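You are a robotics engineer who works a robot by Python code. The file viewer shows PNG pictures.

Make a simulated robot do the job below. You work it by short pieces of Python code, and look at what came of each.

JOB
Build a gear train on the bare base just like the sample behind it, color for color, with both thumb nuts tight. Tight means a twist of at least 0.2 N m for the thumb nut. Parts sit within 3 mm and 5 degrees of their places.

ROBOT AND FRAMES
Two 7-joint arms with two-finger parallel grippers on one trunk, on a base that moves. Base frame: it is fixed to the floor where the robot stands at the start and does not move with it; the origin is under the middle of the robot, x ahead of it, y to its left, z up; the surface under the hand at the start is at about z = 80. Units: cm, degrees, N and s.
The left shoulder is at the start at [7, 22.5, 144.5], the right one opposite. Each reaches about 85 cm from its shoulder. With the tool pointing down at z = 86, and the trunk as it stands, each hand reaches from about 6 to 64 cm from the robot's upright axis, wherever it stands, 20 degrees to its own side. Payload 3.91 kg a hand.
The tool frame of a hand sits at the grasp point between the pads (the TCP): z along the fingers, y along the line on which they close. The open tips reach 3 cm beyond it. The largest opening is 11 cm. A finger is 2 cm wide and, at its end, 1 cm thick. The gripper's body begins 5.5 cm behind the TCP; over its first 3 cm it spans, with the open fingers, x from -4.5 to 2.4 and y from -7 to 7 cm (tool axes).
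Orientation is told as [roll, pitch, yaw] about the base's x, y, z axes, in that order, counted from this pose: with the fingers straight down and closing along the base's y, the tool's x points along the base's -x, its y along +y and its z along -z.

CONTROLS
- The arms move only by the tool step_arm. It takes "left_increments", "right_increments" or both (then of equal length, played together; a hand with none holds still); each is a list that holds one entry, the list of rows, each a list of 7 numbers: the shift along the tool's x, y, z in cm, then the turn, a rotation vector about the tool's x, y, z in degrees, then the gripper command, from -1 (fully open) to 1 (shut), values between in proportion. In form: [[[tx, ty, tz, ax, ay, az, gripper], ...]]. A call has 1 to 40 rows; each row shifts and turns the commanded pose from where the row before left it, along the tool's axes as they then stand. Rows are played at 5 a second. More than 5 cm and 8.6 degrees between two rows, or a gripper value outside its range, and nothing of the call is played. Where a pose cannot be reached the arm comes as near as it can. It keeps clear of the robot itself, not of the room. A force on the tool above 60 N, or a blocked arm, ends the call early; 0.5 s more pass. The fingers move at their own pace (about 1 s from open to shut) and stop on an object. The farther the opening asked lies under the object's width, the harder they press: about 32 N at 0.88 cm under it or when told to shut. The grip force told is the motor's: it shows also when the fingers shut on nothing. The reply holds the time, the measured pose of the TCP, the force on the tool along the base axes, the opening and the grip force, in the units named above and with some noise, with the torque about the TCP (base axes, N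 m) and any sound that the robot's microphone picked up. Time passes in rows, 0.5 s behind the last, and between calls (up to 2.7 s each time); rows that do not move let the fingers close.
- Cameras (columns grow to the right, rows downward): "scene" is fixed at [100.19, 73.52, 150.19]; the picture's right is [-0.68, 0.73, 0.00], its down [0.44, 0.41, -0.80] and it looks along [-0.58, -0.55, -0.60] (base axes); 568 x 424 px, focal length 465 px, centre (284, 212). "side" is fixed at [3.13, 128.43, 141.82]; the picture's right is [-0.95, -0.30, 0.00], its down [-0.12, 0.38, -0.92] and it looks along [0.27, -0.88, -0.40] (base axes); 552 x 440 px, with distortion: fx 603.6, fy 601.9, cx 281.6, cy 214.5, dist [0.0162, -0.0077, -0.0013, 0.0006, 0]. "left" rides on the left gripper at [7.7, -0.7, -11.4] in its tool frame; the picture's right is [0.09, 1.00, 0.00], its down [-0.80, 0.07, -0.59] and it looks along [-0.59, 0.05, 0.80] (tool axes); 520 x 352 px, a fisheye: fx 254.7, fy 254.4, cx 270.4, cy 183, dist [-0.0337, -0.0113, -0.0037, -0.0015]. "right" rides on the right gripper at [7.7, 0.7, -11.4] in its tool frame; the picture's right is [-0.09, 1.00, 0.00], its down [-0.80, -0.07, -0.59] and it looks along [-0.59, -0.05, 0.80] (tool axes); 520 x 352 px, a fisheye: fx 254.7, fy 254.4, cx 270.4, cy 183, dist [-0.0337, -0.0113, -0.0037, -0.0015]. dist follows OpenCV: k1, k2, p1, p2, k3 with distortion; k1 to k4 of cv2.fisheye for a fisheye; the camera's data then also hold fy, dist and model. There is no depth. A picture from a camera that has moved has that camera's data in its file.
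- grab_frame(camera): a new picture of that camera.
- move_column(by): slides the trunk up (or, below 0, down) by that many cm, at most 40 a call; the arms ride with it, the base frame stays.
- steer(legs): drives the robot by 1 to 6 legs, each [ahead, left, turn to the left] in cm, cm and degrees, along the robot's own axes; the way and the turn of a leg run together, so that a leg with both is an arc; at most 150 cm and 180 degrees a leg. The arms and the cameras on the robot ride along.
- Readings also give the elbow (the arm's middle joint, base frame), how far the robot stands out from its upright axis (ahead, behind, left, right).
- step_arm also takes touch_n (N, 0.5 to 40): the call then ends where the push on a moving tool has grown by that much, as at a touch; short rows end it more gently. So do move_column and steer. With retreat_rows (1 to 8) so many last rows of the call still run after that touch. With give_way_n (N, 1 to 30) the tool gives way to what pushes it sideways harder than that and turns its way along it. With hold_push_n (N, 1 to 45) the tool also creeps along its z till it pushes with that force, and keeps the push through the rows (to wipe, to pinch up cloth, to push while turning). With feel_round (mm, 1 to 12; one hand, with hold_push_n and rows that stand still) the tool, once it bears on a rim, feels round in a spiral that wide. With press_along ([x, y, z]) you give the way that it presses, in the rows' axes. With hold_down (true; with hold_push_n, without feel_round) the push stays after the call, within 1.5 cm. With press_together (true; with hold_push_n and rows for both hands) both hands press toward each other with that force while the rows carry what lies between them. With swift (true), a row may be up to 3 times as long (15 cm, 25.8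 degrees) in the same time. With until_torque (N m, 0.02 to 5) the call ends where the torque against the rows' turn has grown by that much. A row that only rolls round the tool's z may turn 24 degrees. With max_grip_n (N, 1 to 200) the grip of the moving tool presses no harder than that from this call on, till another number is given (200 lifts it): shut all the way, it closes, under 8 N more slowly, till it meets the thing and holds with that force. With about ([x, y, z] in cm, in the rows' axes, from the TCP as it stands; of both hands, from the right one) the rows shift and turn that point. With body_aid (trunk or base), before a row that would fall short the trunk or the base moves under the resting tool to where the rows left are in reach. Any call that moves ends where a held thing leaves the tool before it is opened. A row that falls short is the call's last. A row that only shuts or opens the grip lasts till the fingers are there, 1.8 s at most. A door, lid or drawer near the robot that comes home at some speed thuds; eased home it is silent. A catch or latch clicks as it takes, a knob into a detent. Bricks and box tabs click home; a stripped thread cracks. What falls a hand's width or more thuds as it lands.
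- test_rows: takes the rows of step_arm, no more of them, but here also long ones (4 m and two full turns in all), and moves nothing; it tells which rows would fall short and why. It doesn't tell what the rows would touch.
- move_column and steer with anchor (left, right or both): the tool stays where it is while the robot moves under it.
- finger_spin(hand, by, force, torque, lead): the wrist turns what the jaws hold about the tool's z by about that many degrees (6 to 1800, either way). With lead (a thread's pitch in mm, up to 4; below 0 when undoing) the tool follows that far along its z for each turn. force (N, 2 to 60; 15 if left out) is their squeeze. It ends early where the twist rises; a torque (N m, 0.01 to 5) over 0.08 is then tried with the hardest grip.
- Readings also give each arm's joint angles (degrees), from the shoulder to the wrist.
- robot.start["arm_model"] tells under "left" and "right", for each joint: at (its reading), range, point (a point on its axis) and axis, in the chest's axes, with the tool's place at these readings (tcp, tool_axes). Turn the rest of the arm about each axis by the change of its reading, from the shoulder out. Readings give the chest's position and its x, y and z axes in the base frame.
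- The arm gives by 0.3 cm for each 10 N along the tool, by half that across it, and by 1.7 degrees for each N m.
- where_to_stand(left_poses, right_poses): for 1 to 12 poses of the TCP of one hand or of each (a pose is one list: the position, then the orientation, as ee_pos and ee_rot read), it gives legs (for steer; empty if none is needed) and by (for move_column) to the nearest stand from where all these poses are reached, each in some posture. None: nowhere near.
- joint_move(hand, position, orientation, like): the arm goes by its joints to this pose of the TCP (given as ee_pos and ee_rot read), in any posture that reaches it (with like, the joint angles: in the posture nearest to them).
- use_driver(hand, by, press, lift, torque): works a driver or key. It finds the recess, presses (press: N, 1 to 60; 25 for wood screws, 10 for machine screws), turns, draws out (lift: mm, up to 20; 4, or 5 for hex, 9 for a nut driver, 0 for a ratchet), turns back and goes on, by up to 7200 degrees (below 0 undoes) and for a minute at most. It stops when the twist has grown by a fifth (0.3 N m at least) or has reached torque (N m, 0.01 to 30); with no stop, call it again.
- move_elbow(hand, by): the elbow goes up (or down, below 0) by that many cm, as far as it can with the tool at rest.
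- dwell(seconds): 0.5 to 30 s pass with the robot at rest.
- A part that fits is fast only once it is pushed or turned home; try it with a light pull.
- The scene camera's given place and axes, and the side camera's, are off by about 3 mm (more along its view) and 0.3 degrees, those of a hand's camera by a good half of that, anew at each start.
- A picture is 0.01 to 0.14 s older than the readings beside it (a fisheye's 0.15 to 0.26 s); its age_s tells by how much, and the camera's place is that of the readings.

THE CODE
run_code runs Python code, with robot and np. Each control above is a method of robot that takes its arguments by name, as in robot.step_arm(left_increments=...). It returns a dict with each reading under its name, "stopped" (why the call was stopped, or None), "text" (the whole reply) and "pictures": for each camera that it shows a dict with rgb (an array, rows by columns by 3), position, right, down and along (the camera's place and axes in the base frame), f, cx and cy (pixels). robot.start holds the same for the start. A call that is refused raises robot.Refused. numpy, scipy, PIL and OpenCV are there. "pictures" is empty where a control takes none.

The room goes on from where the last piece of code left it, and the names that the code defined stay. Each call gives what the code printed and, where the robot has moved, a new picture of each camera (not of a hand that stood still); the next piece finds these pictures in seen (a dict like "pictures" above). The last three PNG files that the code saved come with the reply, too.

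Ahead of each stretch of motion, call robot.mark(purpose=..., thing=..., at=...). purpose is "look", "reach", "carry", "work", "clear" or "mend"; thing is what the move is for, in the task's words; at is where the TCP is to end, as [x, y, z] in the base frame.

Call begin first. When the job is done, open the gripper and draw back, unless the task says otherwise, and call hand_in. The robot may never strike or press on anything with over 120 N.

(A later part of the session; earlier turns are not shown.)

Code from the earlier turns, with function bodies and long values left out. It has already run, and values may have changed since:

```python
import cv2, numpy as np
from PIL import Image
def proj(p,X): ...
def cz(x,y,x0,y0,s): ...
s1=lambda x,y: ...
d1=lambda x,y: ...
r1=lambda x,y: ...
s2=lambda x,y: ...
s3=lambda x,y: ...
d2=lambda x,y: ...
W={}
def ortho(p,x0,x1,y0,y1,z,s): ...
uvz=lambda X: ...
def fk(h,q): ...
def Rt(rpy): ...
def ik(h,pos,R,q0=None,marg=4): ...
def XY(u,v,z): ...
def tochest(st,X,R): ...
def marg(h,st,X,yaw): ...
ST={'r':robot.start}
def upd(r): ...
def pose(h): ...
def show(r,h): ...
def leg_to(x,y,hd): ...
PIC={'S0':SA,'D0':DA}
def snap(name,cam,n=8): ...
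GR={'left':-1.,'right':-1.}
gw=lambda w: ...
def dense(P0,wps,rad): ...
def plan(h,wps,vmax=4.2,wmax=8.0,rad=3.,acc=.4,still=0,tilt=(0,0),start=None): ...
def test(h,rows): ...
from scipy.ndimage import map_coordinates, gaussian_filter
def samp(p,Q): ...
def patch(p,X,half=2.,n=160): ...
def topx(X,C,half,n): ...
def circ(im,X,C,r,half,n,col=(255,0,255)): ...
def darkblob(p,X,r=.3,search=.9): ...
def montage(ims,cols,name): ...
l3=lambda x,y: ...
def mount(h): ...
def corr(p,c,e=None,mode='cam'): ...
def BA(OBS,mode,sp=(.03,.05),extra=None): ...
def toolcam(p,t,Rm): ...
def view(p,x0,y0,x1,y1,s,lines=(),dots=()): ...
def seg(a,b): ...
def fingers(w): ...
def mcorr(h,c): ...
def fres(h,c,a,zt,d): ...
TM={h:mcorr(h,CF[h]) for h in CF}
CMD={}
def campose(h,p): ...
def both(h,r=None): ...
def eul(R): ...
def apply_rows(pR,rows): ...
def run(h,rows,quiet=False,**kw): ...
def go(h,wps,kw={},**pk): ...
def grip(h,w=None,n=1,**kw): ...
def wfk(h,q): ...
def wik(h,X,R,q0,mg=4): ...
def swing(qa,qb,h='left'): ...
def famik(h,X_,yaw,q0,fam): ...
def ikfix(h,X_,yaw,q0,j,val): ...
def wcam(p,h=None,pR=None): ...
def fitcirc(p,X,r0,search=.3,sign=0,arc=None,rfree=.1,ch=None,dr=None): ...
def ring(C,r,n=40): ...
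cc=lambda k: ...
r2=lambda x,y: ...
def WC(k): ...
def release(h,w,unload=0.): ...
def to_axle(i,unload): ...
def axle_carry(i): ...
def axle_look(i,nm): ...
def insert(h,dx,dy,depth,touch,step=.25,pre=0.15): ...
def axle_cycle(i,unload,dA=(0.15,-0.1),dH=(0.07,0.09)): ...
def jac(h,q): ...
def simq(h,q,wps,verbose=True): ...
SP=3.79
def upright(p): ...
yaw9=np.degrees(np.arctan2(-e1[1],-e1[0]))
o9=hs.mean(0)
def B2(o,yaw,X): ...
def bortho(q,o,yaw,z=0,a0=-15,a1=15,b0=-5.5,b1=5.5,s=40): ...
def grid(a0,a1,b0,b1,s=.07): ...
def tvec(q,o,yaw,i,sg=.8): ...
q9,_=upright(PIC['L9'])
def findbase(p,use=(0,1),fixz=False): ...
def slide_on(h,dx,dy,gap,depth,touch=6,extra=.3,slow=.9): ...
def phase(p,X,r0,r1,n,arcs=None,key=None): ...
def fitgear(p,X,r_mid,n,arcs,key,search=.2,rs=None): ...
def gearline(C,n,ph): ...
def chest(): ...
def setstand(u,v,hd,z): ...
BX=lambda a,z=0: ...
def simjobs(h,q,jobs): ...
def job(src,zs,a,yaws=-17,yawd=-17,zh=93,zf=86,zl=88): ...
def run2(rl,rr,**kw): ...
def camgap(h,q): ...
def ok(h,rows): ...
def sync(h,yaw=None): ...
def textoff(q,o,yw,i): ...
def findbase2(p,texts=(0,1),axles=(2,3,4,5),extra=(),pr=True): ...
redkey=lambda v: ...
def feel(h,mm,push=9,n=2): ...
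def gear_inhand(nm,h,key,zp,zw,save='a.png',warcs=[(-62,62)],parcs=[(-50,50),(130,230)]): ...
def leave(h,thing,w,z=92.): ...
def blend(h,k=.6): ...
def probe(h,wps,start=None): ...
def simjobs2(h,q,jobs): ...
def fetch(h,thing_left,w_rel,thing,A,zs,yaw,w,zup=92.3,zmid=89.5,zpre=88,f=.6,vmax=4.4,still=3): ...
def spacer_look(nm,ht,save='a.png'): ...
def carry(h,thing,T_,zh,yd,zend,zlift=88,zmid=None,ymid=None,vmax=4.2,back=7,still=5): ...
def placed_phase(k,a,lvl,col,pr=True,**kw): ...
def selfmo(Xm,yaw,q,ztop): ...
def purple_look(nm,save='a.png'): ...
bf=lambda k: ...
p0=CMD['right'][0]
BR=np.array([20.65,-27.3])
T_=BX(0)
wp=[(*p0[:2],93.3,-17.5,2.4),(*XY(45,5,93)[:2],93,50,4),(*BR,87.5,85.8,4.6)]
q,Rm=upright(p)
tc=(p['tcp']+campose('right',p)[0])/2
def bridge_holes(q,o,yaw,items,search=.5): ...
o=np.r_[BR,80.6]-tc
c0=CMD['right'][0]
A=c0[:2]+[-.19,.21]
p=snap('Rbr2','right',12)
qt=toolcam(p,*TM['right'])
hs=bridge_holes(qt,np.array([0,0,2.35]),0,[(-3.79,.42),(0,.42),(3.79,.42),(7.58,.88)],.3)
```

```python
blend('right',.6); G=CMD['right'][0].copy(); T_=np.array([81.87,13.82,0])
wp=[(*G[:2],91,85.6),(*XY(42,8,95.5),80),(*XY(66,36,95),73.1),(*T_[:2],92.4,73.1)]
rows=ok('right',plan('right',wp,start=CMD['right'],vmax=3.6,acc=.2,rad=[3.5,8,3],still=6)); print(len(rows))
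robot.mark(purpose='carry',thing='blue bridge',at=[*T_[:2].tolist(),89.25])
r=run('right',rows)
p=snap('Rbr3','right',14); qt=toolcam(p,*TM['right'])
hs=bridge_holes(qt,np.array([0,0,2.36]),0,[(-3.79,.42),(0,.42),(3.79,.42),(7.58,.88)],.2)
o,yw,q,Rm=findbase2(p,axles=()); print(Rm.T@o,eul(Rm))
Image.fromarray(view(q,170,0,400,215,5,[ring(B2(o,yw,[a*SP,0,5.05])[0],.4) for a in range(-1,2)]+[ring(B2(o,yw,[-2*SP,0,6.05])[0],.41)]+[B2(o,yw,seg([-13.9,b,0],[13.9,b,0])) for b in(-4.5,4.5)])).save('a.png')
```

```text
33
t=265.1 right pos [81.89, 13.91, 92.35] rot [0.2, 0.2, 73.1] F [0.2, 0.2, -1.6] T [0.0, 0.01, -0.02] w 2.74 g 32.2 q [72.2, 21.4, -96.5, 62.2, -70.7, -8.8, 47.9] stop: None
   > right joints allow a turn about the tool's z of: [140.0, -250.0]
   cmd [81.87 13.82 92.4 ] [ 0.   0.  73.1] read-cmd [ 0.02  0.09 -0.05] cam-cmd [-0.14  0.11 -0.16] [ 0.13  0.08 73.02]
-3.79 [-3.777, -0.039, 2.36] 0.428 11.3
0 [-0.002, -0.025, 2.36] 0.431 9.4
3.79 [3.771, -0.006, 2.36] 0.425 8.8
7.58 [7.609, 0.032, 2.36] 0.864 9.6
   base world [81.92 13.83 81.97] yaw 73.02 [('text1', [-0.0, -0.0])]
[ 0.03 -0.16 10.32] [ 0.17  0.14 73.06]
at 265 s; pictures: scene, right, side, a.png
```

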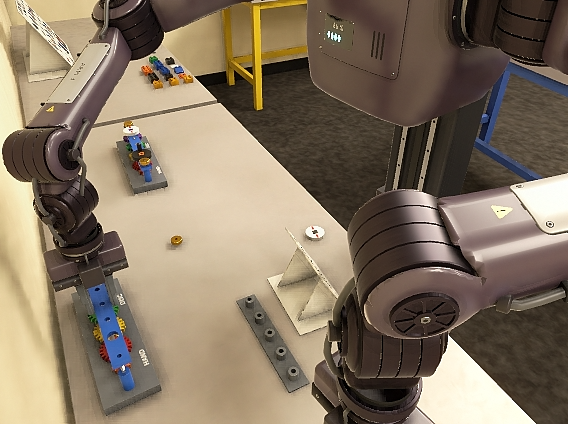

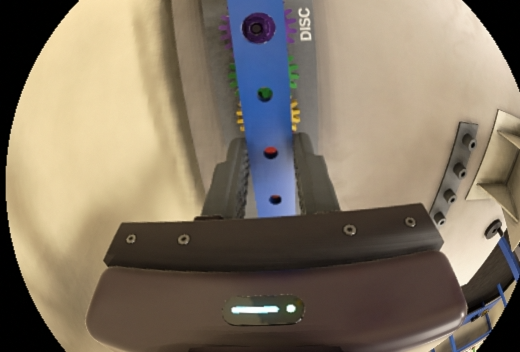

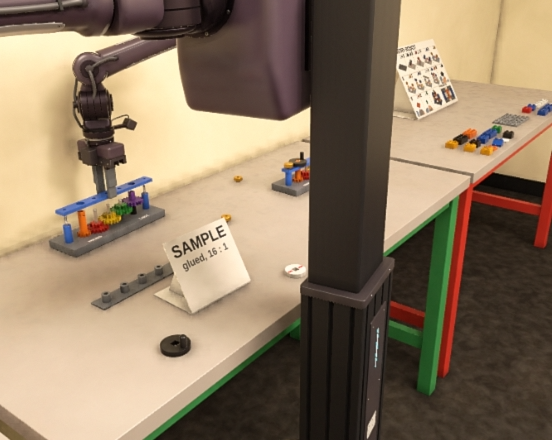

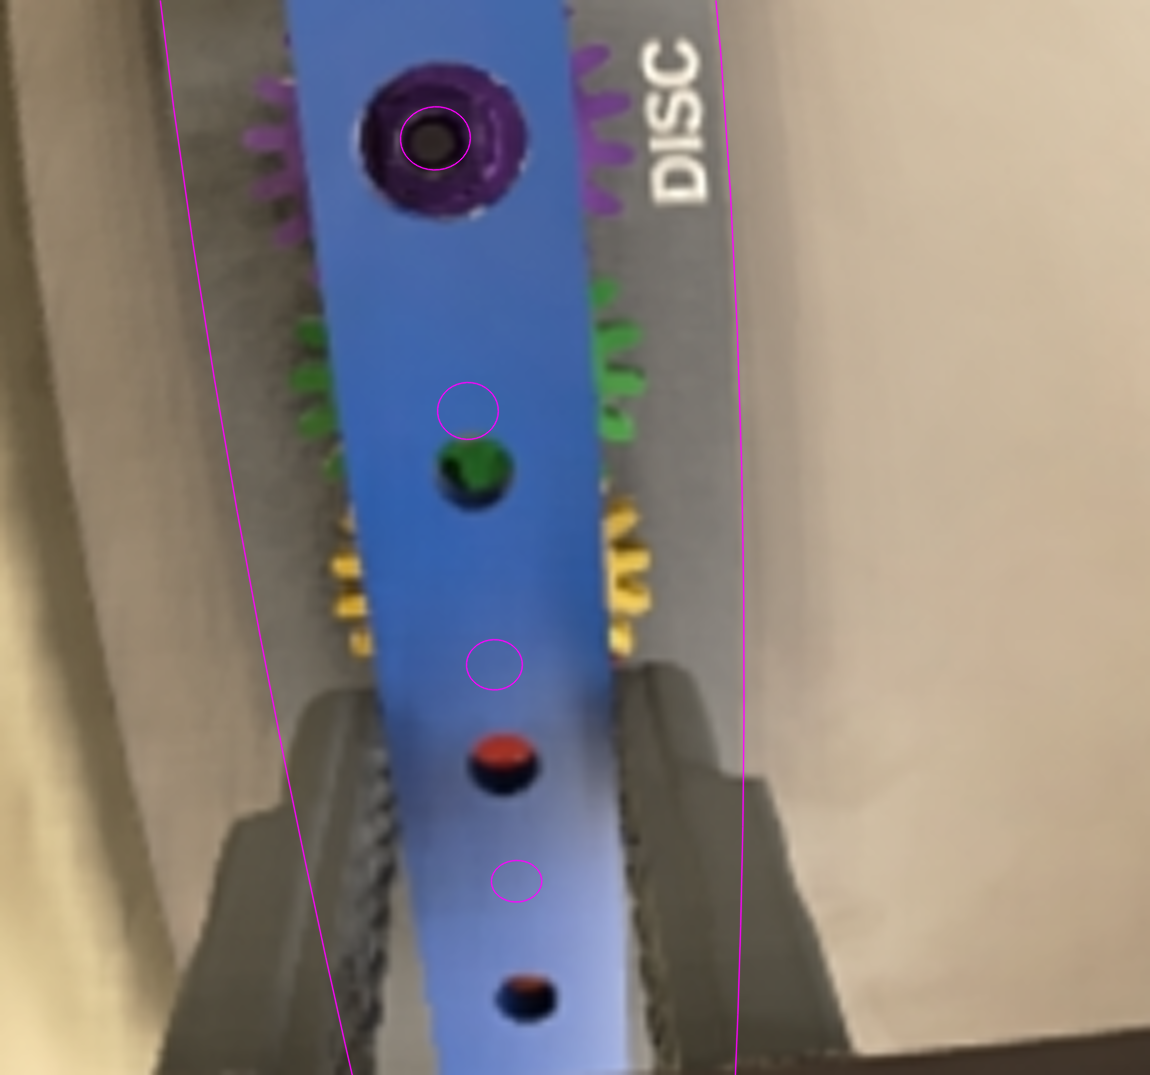

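```python
def edge(q,o,yw,b,As,z=0,half=.35,key=lambda v:v.mean(-1)):
    out=[]; bs=np.arange(-half,half+1e-6,.01)
    for a in As:
        A,Bb=np.meshgrid(a+np.linspace(-.25,.25,7),b+bs); v=key(samp(q,B2(o,yw,np.stack([A.ravel(),Bb.ravel(),np.full(A.size,z)],1)).reshape(A.shape+(3,)))).mean(1)
        g=np.abs(np.gradient(gaussian_filter(v,2))); i=g.argmax(); m=g>g[i]*.5; l=i;rr=i
        while l>0 and m[l-1]: l-=1
        while rr<len(g)-1 and m[rr+1]: rr+=1
        out.append((a,b+np.sum(bs[l:rr+1]*g[l:rr+1])/g[l:rr+1].sum()))
    return np.array(out)
def bridge_check(p):
    o,yw,q,Rm=findbase2(p,axles=())
    key=lambda v:v[...,0]-v[...,2]
    for nm,k in(('lum',lambda v:v.mean(-1)),('col',key)):
        e1=edge(q,o,yw,4.5,np.arange(-9,7,1.),key=k); e2=edge(q,o,yw,-4.5,np.arange(-9,1,1.),key=k)
        print(nm,np.round(e1[:,1],2).tolist(),np.round(e2[:,1],2).tolist())
    ob=Rm@np.array([0,-.025,2.36]); 
    f1=edge(q,ob,eul(Rm)[2],1.4,np.arange(-8.5,-1,1.),key=lambda v:v[...,2]-v[...,0]); f2=edge(q,ob,eul(Rm)[2],-1.4,np.arange(-8.5,-1,1.),key=lambda v:v[...,2]-v[...,0])
    print('bridge',np.round(f1[:,1],3).tolist(),np.round(f2[:,1],3).tolist())
    Cc,rr_,_=fitcirc(q,B2(o,yw,[-2*SP,0,6.05])[0],.41,search=.15,sign=1,rfree=.03); print('purple bore tool',Rm.T@Cc,rr_,'pred',Rm.T@B2(o,yw,[-2*SP,0,6.05])[0])
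    Cc,rr_,_=fitcirc(q,B2(o,yw,[-2*SP,0,5.15])[0],.27,search=.15,sign=-1,rfree=.05); print('axle5 tool',Rm.T@Cc,rr_)
    return o,yw,q,Rm
o,yw,q,Rm=bridge_check(p)
print('L9 edges',np.round(edge(q9,o9,yaw9,-4.5,np.arange(-9,4,1.),key=lambda v:v[...,0]-v[...,2])[:,1],2).tolist())
SB=snap('S1','scene',16); Image.fromarray(view(SB,70,250,160,410,7)).save('a.png')
```

```text
base world [81.92 13.83 81.97] yaw 73.02 [('text1', [-0.0, -0.0])]
lum [4.41, 4.18, 4.4, 4.41, 4.43, 4.45, 4.43, 4.42, 4.44, 4.44, 4.43, 4.44, 4.47, 4.42, 4.47, 4.82] [-4.56, -4.81, -4.55, -4.81, -4.82, -4.76, -4.38, -4.8, -4.8, -4.8]
col [4.44, 4.44, 4.46, 4.45, 4.44, 4.44, 4.45, 4.44, 4.44, 4.45, 4.46, 4.46, 4.44, 4.43, 4.46, 4.79] [-4.65, -4.66, -4.62, -4.61, -4.53, -4.6, -4.52, -4.54, -4.54, -4.53]
bridge [1.436, 1.439, 1.421, 1.425, 1.431, 1.405, 1.392, 1.395] [-1.385, -1.39, -1.4, -1.401, -1.4, -1.386, -1.396, -1.391]
purple bore tool [ 7.57 -0.16  4.29] 0.3800013373950799 pred [ 7.62 -0.13  4.29]
axle5 tool [ 7.56 -0.22  5.19] 0.25467384347675237
L9 edges [-4.49, -4.5, -4.47, -4.48, -4.5, -4.49, -4.5, -4.5, -4.48, -4.5, -4.47, -4.5, -4.48]
at 265 s; pictures: a.png
```

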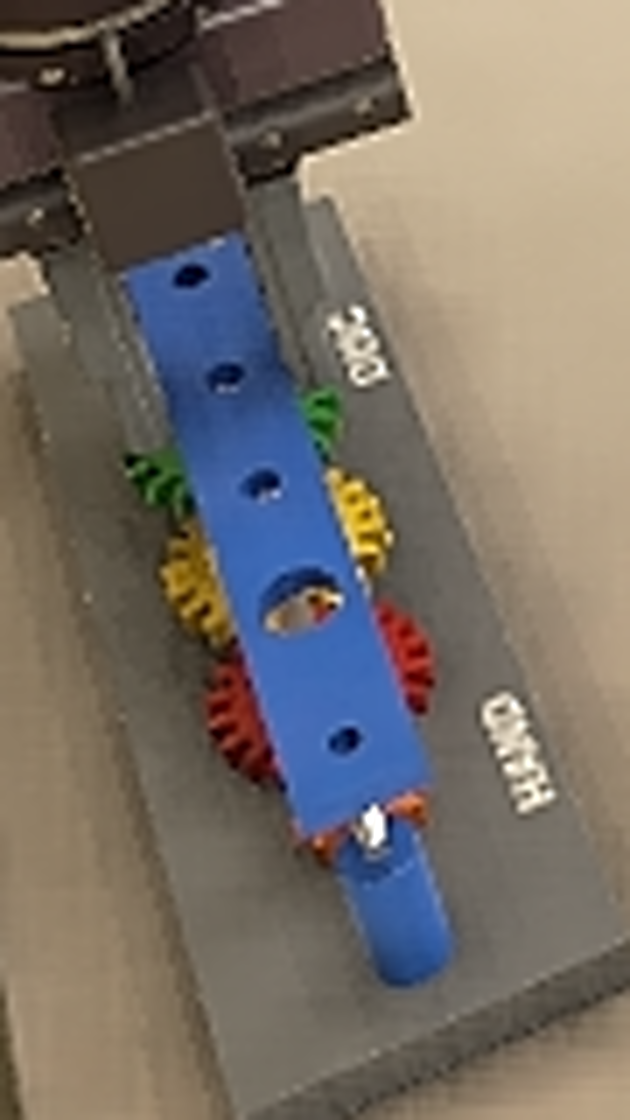

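```python
g=GR['right']
rows=[[0,-.09,.15,0,0,-.06,g],[0,-.07,.15,0,0,-.05,g],[0,0,.15,0,0,0,g]]+[[0,0,.1,0,0,0,g]]*7+[[0,0,.18,0,0,0,g]]*12
c0=CMD['right']; r=run('right',rows,touch_n=3)
p=snap('Rbr4','right',14); qt=toolcam(p,*TM['right']); print(sync('right'))
hs=bridge_holes(qt,np.array([0,0,2.36]),0,[(-3.79,.42),(0,.42),(3.79,.42),(7.58,.88)],.2)
Image.fromarray(view(p,170,0,400,215,4)).save('a.png')
SB=snap('S2','scene',16); DB=snap('D2','side',16); Image.fromarray(view(DB,45,165,175,260,9)).save('b.png')
```

```text
t=270.2 right pos [81.94, 13.65, 89.1] rot [0.2, 0.0, 73.0] F [0.4, 0.7, -0.4] T [0.05, -0.04, -0.03] w 2.74 g 31.6 q [69.3, 19.0, -97.7, 56.7, -67.2, -8.5, 44.9] stop: stopped in row 22 (right hand): the force on the tool changed by as much as was asked; the commanded pose now lies on the row's line, as far along as the tool got
   > right joints allow a turn about the tool's z of: [290.0, -240.0]
   > stopped in row 22 (right hand): the force on the tool changed by as much as was asked; the commanded pose now lies on the row's line, as far along as the tool got
   cmd [82.02 13.77 89.09] [ 0.    0.   73.21] read-cmd [-0.08 -0.12  0.01] cam-cmd [-0.13  0.01  0.14] [ 0.15 -0.02 73.09]
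(array([81.92, 13.71, 89.17]), array([ 0.18, -0.01, 73.05]))
-3.79 [-3.904, -0.079, 2.36] 0.37 10.0
0 [-0.078, -0.045, 2.36] 0.37 10.1
3.79 [3.81, -0.051, 2.36] 0.424 9.6
7.58 [7.594, 0.023, 2.36] 0.892 7.5
at 270 s; pictures: scene, right, side, a.png, b.png
```

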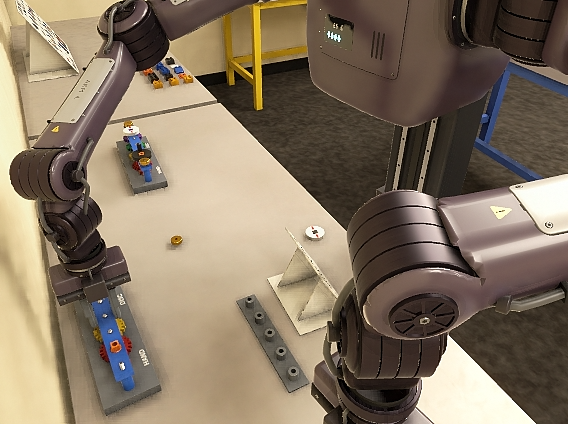

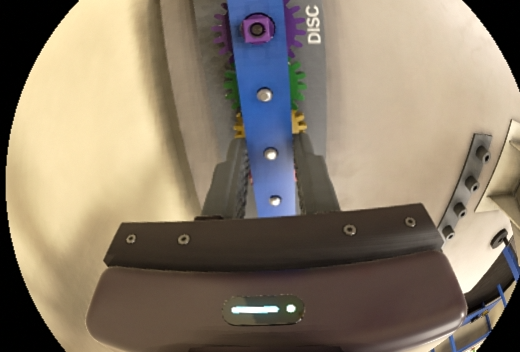

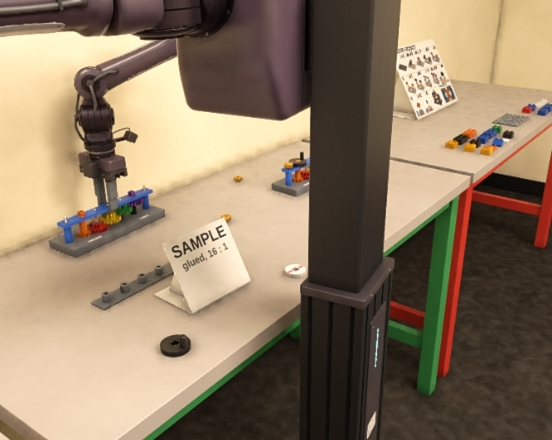

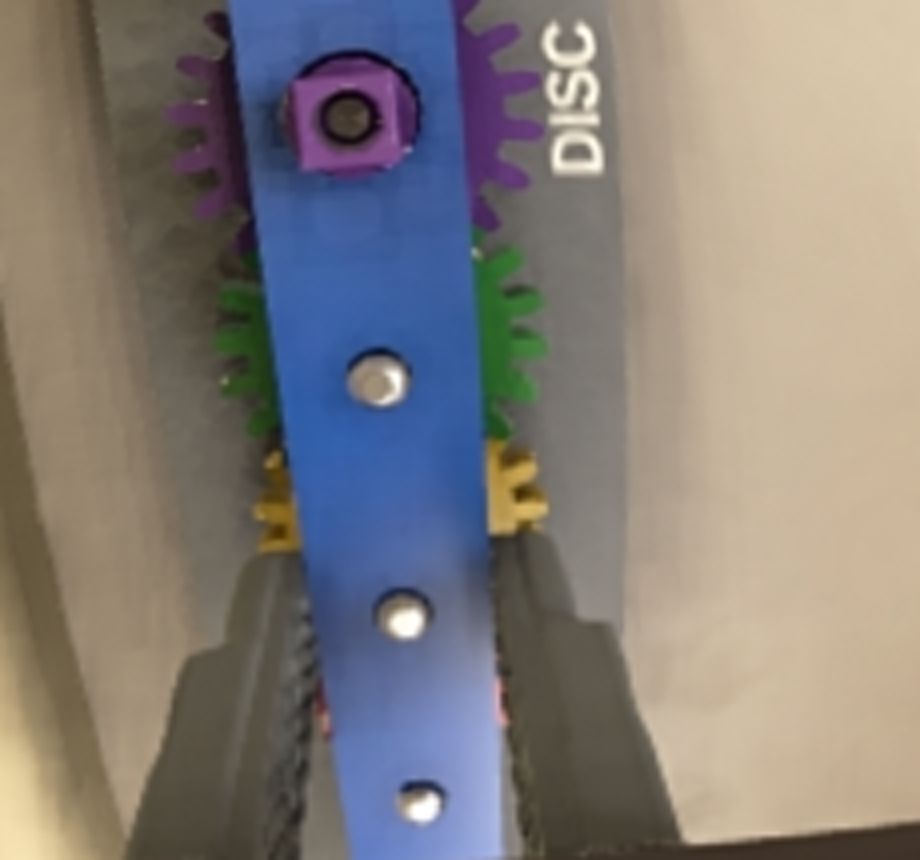

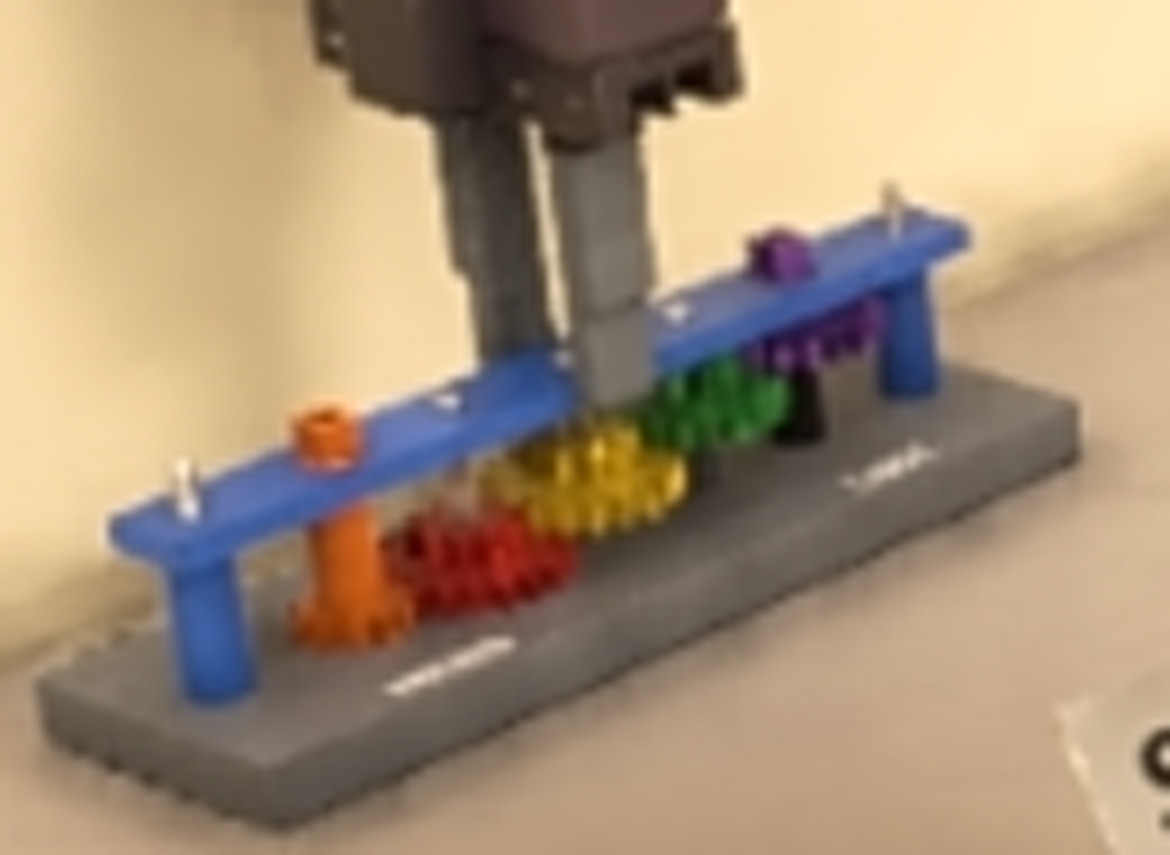

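```python
ims=[]; NUT={}
for nm,ks in(('nutR',['Rw1','Ru2','Ru3']),('nutL',['R3','Rr1','Rp1'])):
    for k in ks:
        q=bf(k); Cc,rr_,sc_=fitcirc(q,np.r_[W[nm][:2],81.5],.29,search=.6,sign=1,rfree=.04); C2,r2_,s2_=fitcirc(q,Cc,1.35,search=.1,rfree=.15,ch=[-1,0,1]); print(nm,k,Cc,round(rr_,3),C2,round(r2_,3))
        if k in('Rw1','Rr1'):
            u0=proj(q,Cc)[0].astype(int); ims.append(view(q,u0[0]-28,max(0,u0[1]-30),u0[0]+28,max(0,u0[1]-30)+56,10,[ring(Cc,rr_),ring(C2,r2_)]))
montage(ims,2,'a.png')
Image.fromarray(view(PIC['Rn1'],5,140,85,235,9)).save('b.png')
Image.fromarray(view(PIC['D1'],215,165,255,230,14)).save('c.png')
```

```text
nutR Rw1 [ 65.16 -28.15  81.5 ] 0.324 [ 65.12 -28.15  81.5 ] 1.249
nutR Ru2 [ 65.18 -27.74  81.5 ] 0.305 [ 65.22 -27.35  81.5 ] 1.307
nutR Ru3 [ 65.33 -27.47  81.5 ] 0.303 [ 65.38 -27.44  81.5 ] 1.2
nutL R3 [57.51 -0.26 81.5 ] 0.321 [57.47 -0.28 81.5 ] 1.256
nutL Rr1 [57.6  -0.29 81.5 ] 0.325 [57.62 -0.26 81.5 ] 1.252
nutL Rp1 [57.55 -0.21 81.5 ] 0.325 [57.52 -0.24 81.5 ] 1.267
at 270 s; pictures: a.png, b.png, c.png
```

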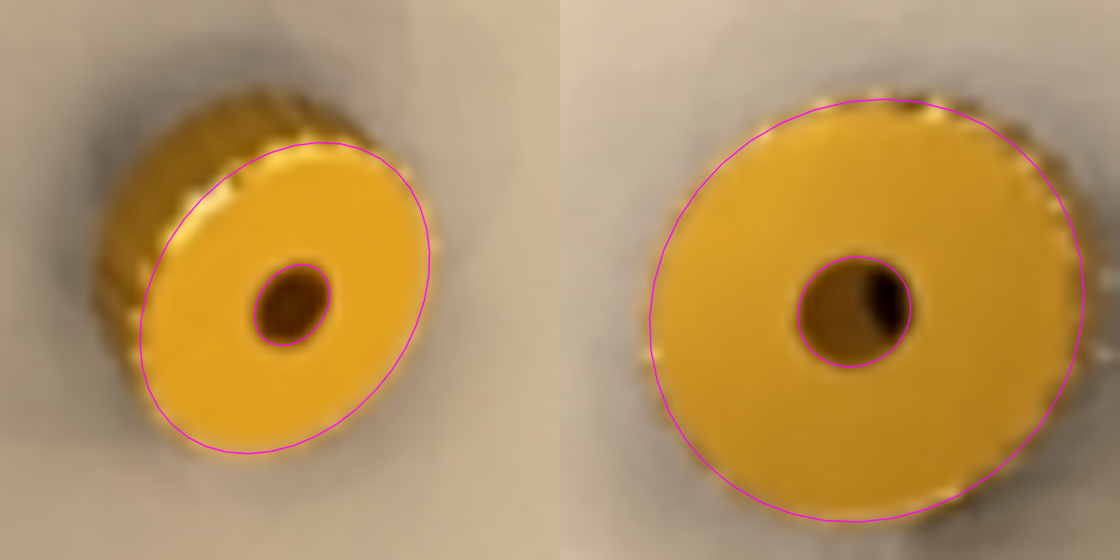

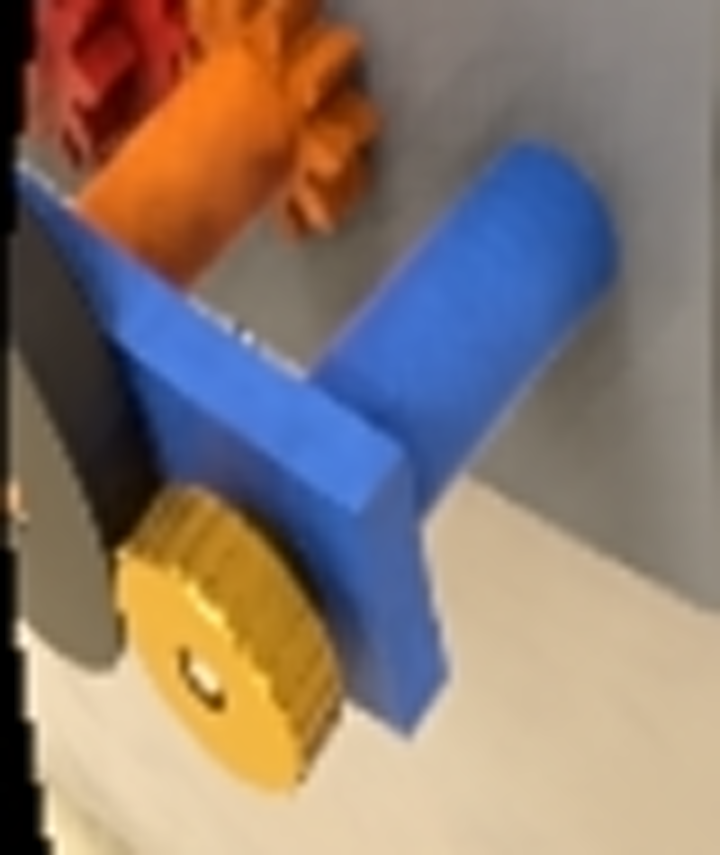

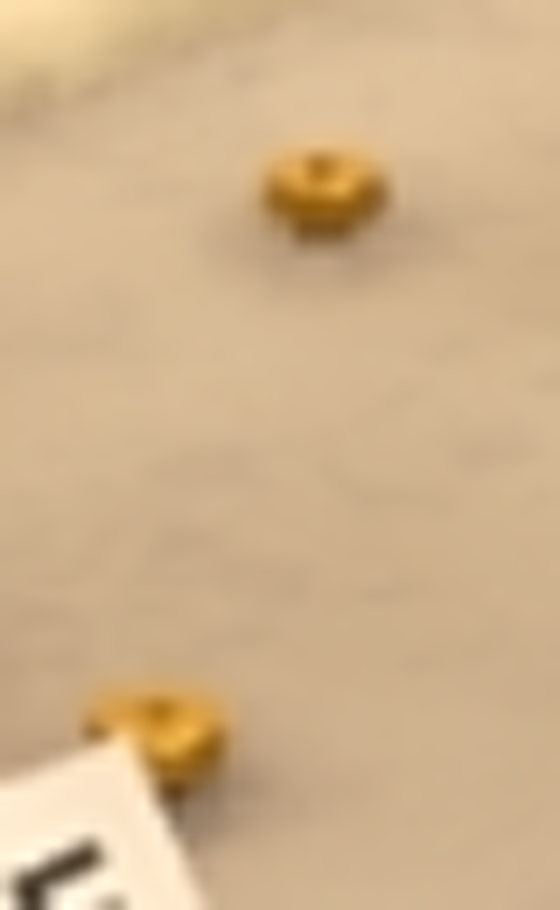

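```python
import inspect
print(CMD['right'][0], eul(CMD['right'][1]), GR)
print(list(PIC.keys()))
```

```text
[81.92 13.71 89.17] [ 0.18 -0.01 73.05] {'left': 0.49090909090909096, 'right': 1.0}
['S0', 'D0', 'L0', 'R0', 'L1', 'R1', 'D1', 'L2', 'R2', 'L3', 'R3', 'L4', 'L5', 'L6', 'L7', 'L8', 'L9', 'L10', 'L11', 'La2', 'Lg2', 'Lh2', 'Lh2b', 'Li2', 'La3', 'Lh3', 'La4', 'Lh4', 'La5', 'Lh5', 'Lp1', 'Lp2', 'Lp3', 'Lp4', 'Lo1', 'Lo2', 'Lo3', 'Lo4', 'Rp1', 'Lo5', 'Rp2', 'Rp3', 'Rp4', 'Rp5', 'Rp6', 'Rp7', 'Rr1', 'Rr2', 'Rr3', 'Rw1', 'Rw2', 'Rw3', 'Rg1', 'Rg2', 'Rb1', 'Rb2', 'Ry0', 'Ry1', 'Ry2', 'Ry3', 'Ry4', 'Ry5', 'Rn1', 'Rn2', 'Rn3', 'Ru1', 'Ru2', 'Ru3', 'Rbr1', 'Rbr2', 'Rbr3', 'S1', 'Rbr4', 'S2', 'D2']
at 270 s; pictures: none, as the robot has not moved
```

```python
import dis
for k,c in [('S3','scene'),('D3','side'),('Rb5','right'),('Lb5','left')]:
    snap(k,c,6)
from PIL import Image
def sv(name,img,s=1):
    im=Image.fromarray(np.clip(img,0,255).astype(np.uint8))
    if s!=1: im=im.resize((int(im.width*s),int(im.height*s)),Image.LANCZOS)
    im.save(name)
print(type(PIC['S3']), PIC['S3'].keys())
sv('a.png',PIC['S3']['rgb'],2)
sv('b.png',PIC['D3']['rgb'],2)
sv('c.png',PIC['Rb5']['rgb'],2)
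for n in ['fetch','carry','slide_on','feel','release','leave','grip']:
    print(n, globals()[n].__doc__)
```

```text
<class 'dict'> dict_keys(['position', 'right', 'down', 'along', 'f', 'cx', 'cy', 'age_s', 'rgb', 'f32', 'cam'])
fetch None
carry None
slide_on None
feel None
release None
leave None
grip None
at 270 s; pictures: a.png, b.png, c.png
```

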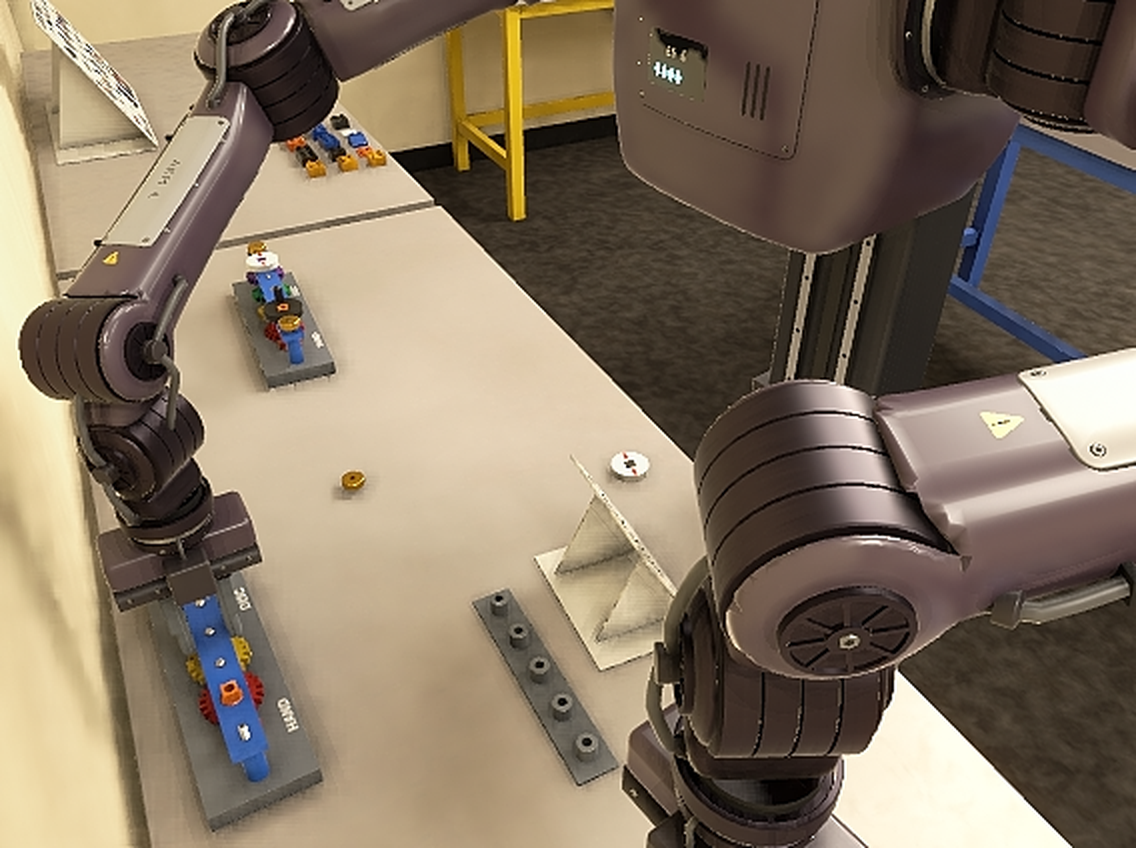

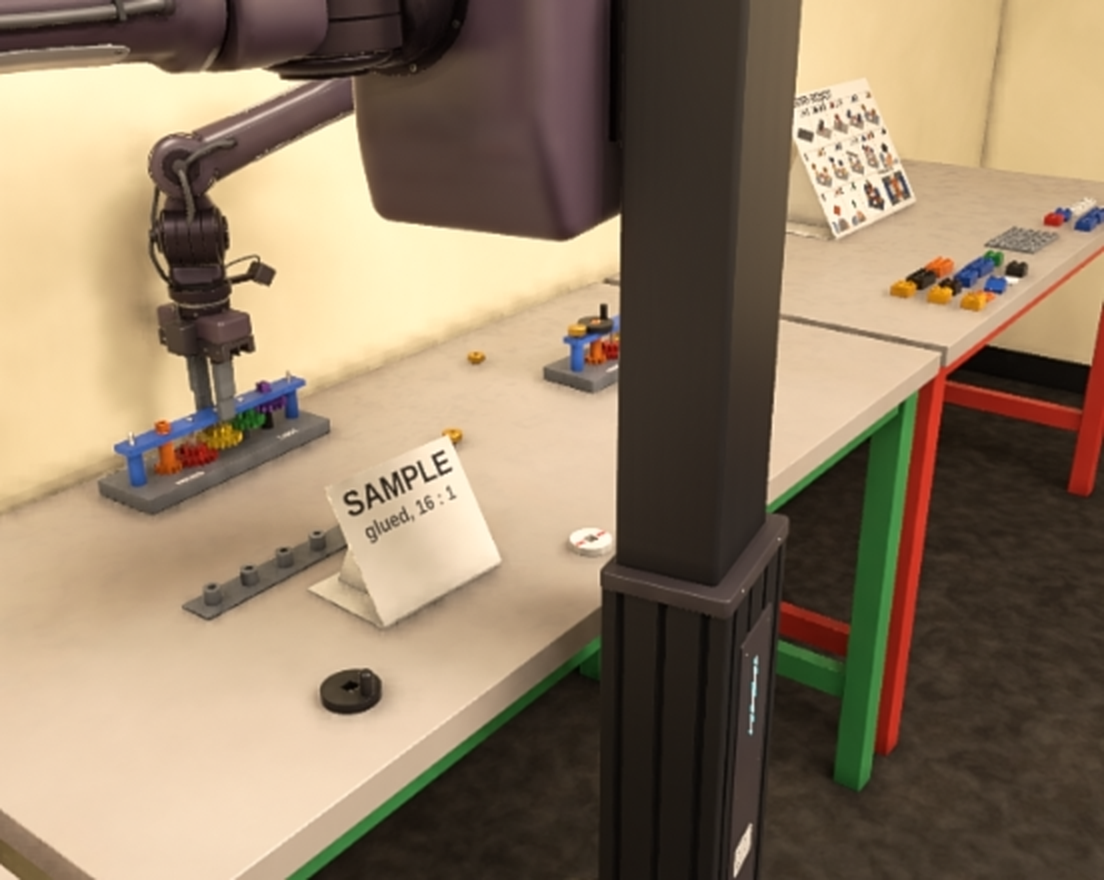

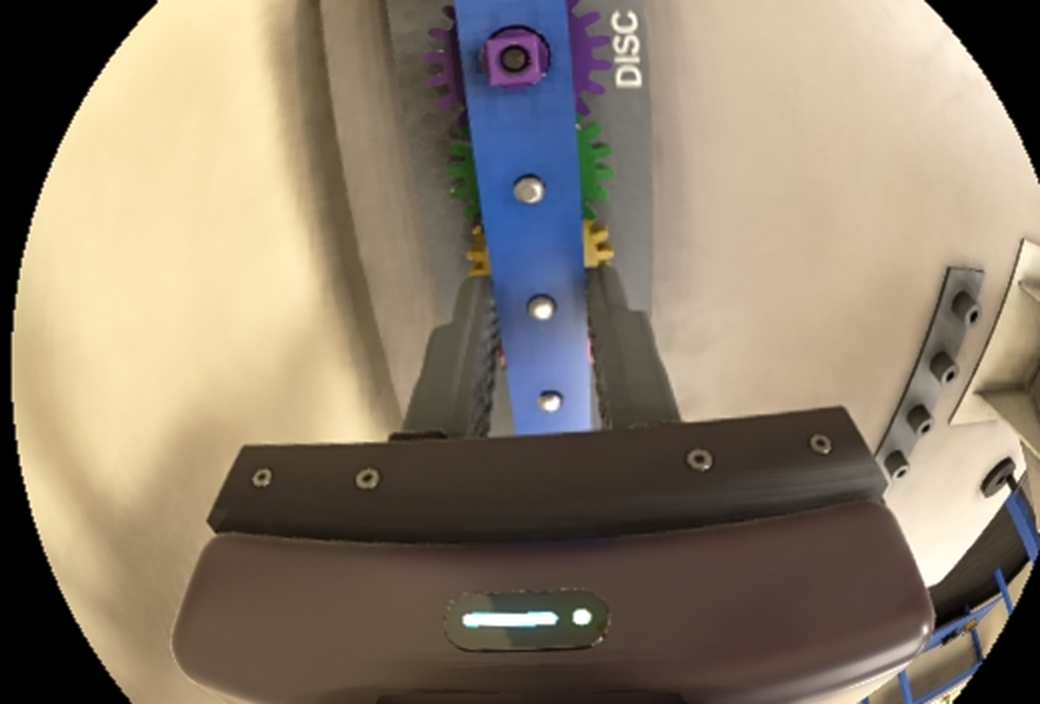

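```python
import dis, io, contextlib
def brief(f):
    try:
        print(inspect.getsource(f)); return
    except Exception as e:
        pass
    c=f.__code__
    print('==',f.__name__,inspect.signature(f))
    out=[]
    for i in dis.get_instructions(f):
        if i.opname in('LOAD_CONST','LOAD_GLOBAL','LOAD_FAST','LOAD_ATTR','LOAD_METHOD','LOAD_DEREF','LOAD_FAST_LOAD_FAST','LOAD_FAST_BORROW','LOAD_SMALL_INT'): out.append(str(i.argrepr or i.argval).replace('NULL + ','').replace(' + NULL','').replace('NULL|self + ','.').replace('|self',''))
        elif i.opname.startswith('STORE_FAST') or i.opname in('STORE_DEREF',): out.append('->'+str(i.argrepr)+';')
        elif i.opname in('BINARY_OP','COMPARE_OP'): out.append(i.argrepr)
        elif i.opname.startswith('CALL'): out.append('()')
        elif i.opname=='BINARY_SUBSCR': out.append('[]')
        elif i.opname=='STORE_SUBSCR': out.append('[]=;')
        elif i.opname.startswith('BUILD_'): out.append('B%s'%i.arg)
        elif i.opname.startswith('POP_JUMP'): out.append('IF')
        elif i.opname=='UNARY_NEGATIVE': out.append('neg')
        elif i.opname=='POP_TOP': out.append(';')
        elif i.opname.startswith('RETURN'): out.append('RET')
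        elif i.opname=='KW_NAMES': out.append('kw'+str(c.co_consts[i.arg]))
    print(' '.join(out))
for n in ['run','grip','release','leave','fetch','carry','slide_on','feel','both','sync','blend','upd','ok','test','probe','snap']:
    brief(globals()[n])
```

```text
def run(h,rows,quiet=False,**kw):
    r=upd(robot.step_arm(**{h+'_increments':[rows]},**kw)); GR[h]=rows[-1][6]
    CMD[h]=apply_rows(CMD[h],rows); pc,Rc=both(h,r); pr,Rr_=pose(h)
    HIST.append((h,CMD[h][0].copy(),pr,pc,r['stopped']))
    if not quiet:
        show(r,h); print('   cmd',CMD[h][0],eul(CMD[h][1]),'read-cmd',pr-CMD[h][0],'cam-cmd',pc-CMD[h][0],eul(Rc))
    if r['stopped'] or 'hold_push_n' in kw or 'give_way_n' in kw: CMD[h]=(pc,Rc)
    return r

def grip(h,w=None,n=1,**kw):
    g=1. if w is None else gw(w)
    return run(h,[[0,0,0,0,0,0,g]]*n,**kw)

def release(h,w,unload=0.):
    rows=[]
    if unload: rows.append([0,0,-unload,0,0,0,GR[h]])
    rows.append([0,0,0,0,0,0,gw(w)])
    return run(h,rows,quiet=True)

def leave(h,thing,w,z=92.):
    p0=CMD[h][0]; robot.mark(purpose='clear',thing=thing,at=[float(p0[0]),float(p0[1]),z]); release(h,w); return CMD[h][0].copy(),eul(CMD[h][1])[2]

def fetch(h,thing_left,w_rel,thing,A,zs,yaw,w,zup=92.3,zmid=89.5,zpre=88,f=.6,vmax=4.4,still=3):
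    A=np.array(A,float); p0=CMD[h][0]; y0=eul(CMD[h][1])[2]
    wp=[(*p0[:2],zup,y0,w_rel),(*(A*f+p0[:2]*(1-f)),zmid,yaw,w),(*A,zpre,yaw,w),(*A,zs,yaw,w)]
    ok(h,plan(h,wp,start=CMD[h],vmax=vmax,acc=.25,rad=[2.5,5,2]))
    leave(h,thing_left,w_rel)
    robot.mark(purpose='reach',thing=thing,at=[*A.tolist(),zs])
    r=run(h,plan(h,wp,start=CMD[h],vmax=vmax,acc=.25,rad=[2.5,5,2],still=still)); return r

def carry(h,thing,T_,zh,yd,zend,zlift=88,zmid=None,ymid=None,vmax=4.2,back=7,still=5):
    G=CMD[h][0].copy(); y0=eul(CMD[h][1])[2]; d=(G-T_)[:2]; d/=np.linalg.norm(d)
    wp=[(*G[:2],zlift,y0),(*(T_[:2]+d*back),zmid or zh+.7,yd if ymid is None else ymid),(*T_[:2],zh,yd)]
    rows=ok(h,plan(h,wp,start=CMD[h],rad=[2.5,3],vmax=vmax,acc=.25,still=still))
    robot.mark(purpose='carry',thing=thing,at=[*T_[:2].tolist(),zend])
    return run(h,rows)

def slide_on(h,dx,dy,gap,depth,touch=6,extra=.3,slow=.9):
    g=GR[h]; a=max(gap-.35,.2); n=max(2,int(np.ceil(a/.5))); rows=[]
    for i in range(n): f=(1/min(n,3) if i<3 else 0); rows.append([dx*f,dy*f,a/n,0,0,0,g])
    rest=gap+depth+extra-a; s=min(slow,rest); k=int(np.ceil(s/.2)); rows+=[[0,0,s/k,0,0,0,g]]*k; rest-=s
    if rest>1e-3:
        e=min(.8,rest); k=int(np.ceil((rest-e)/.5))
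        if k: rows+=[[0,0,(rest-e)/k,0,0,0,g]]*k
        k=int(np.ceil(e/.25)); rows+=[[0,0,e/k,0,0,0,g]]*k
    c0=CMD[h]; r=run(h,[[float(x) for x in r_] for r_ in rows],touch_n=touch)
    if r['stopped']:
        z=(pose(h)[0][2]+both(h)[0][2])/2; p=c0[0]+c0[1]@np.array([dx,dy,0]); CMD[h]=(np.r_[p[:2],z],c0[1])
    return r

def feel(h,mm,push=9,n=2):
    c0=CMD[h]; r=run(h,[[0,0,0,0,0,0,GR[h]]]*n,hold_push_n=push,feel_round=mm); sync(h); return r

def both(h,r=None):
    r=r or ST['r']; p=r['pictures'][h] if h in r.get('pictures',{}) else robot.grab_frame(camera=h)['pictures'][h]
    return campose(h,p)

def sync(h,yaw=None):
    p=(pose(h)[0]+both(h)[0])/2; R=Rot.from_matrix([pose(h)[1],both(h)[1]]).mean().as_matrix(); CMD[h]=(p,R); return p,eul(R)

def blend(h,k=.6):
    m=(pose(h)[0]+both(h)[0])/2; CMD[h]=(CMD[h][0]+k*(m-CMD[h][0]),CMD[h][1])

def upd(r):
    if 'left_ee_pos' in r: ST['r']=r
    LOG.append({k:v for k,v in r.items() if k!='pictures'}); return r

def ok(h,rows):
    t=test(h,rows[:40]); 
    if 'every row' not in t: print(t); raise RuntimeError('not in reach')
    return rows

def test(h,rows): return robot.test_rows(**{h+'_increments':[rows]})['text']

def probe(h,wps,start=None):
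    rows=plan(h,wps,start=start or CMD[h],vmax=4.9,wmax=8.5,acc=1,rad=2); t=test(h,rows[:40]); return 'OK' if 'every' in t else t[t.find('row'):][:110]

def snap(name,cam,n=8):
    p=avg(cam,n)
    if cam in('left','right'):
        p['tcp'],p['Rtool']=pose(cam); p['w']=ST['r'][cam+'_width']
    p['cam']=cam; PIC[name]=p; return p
at 270 s; pictures: none, as the robot has not moved
```

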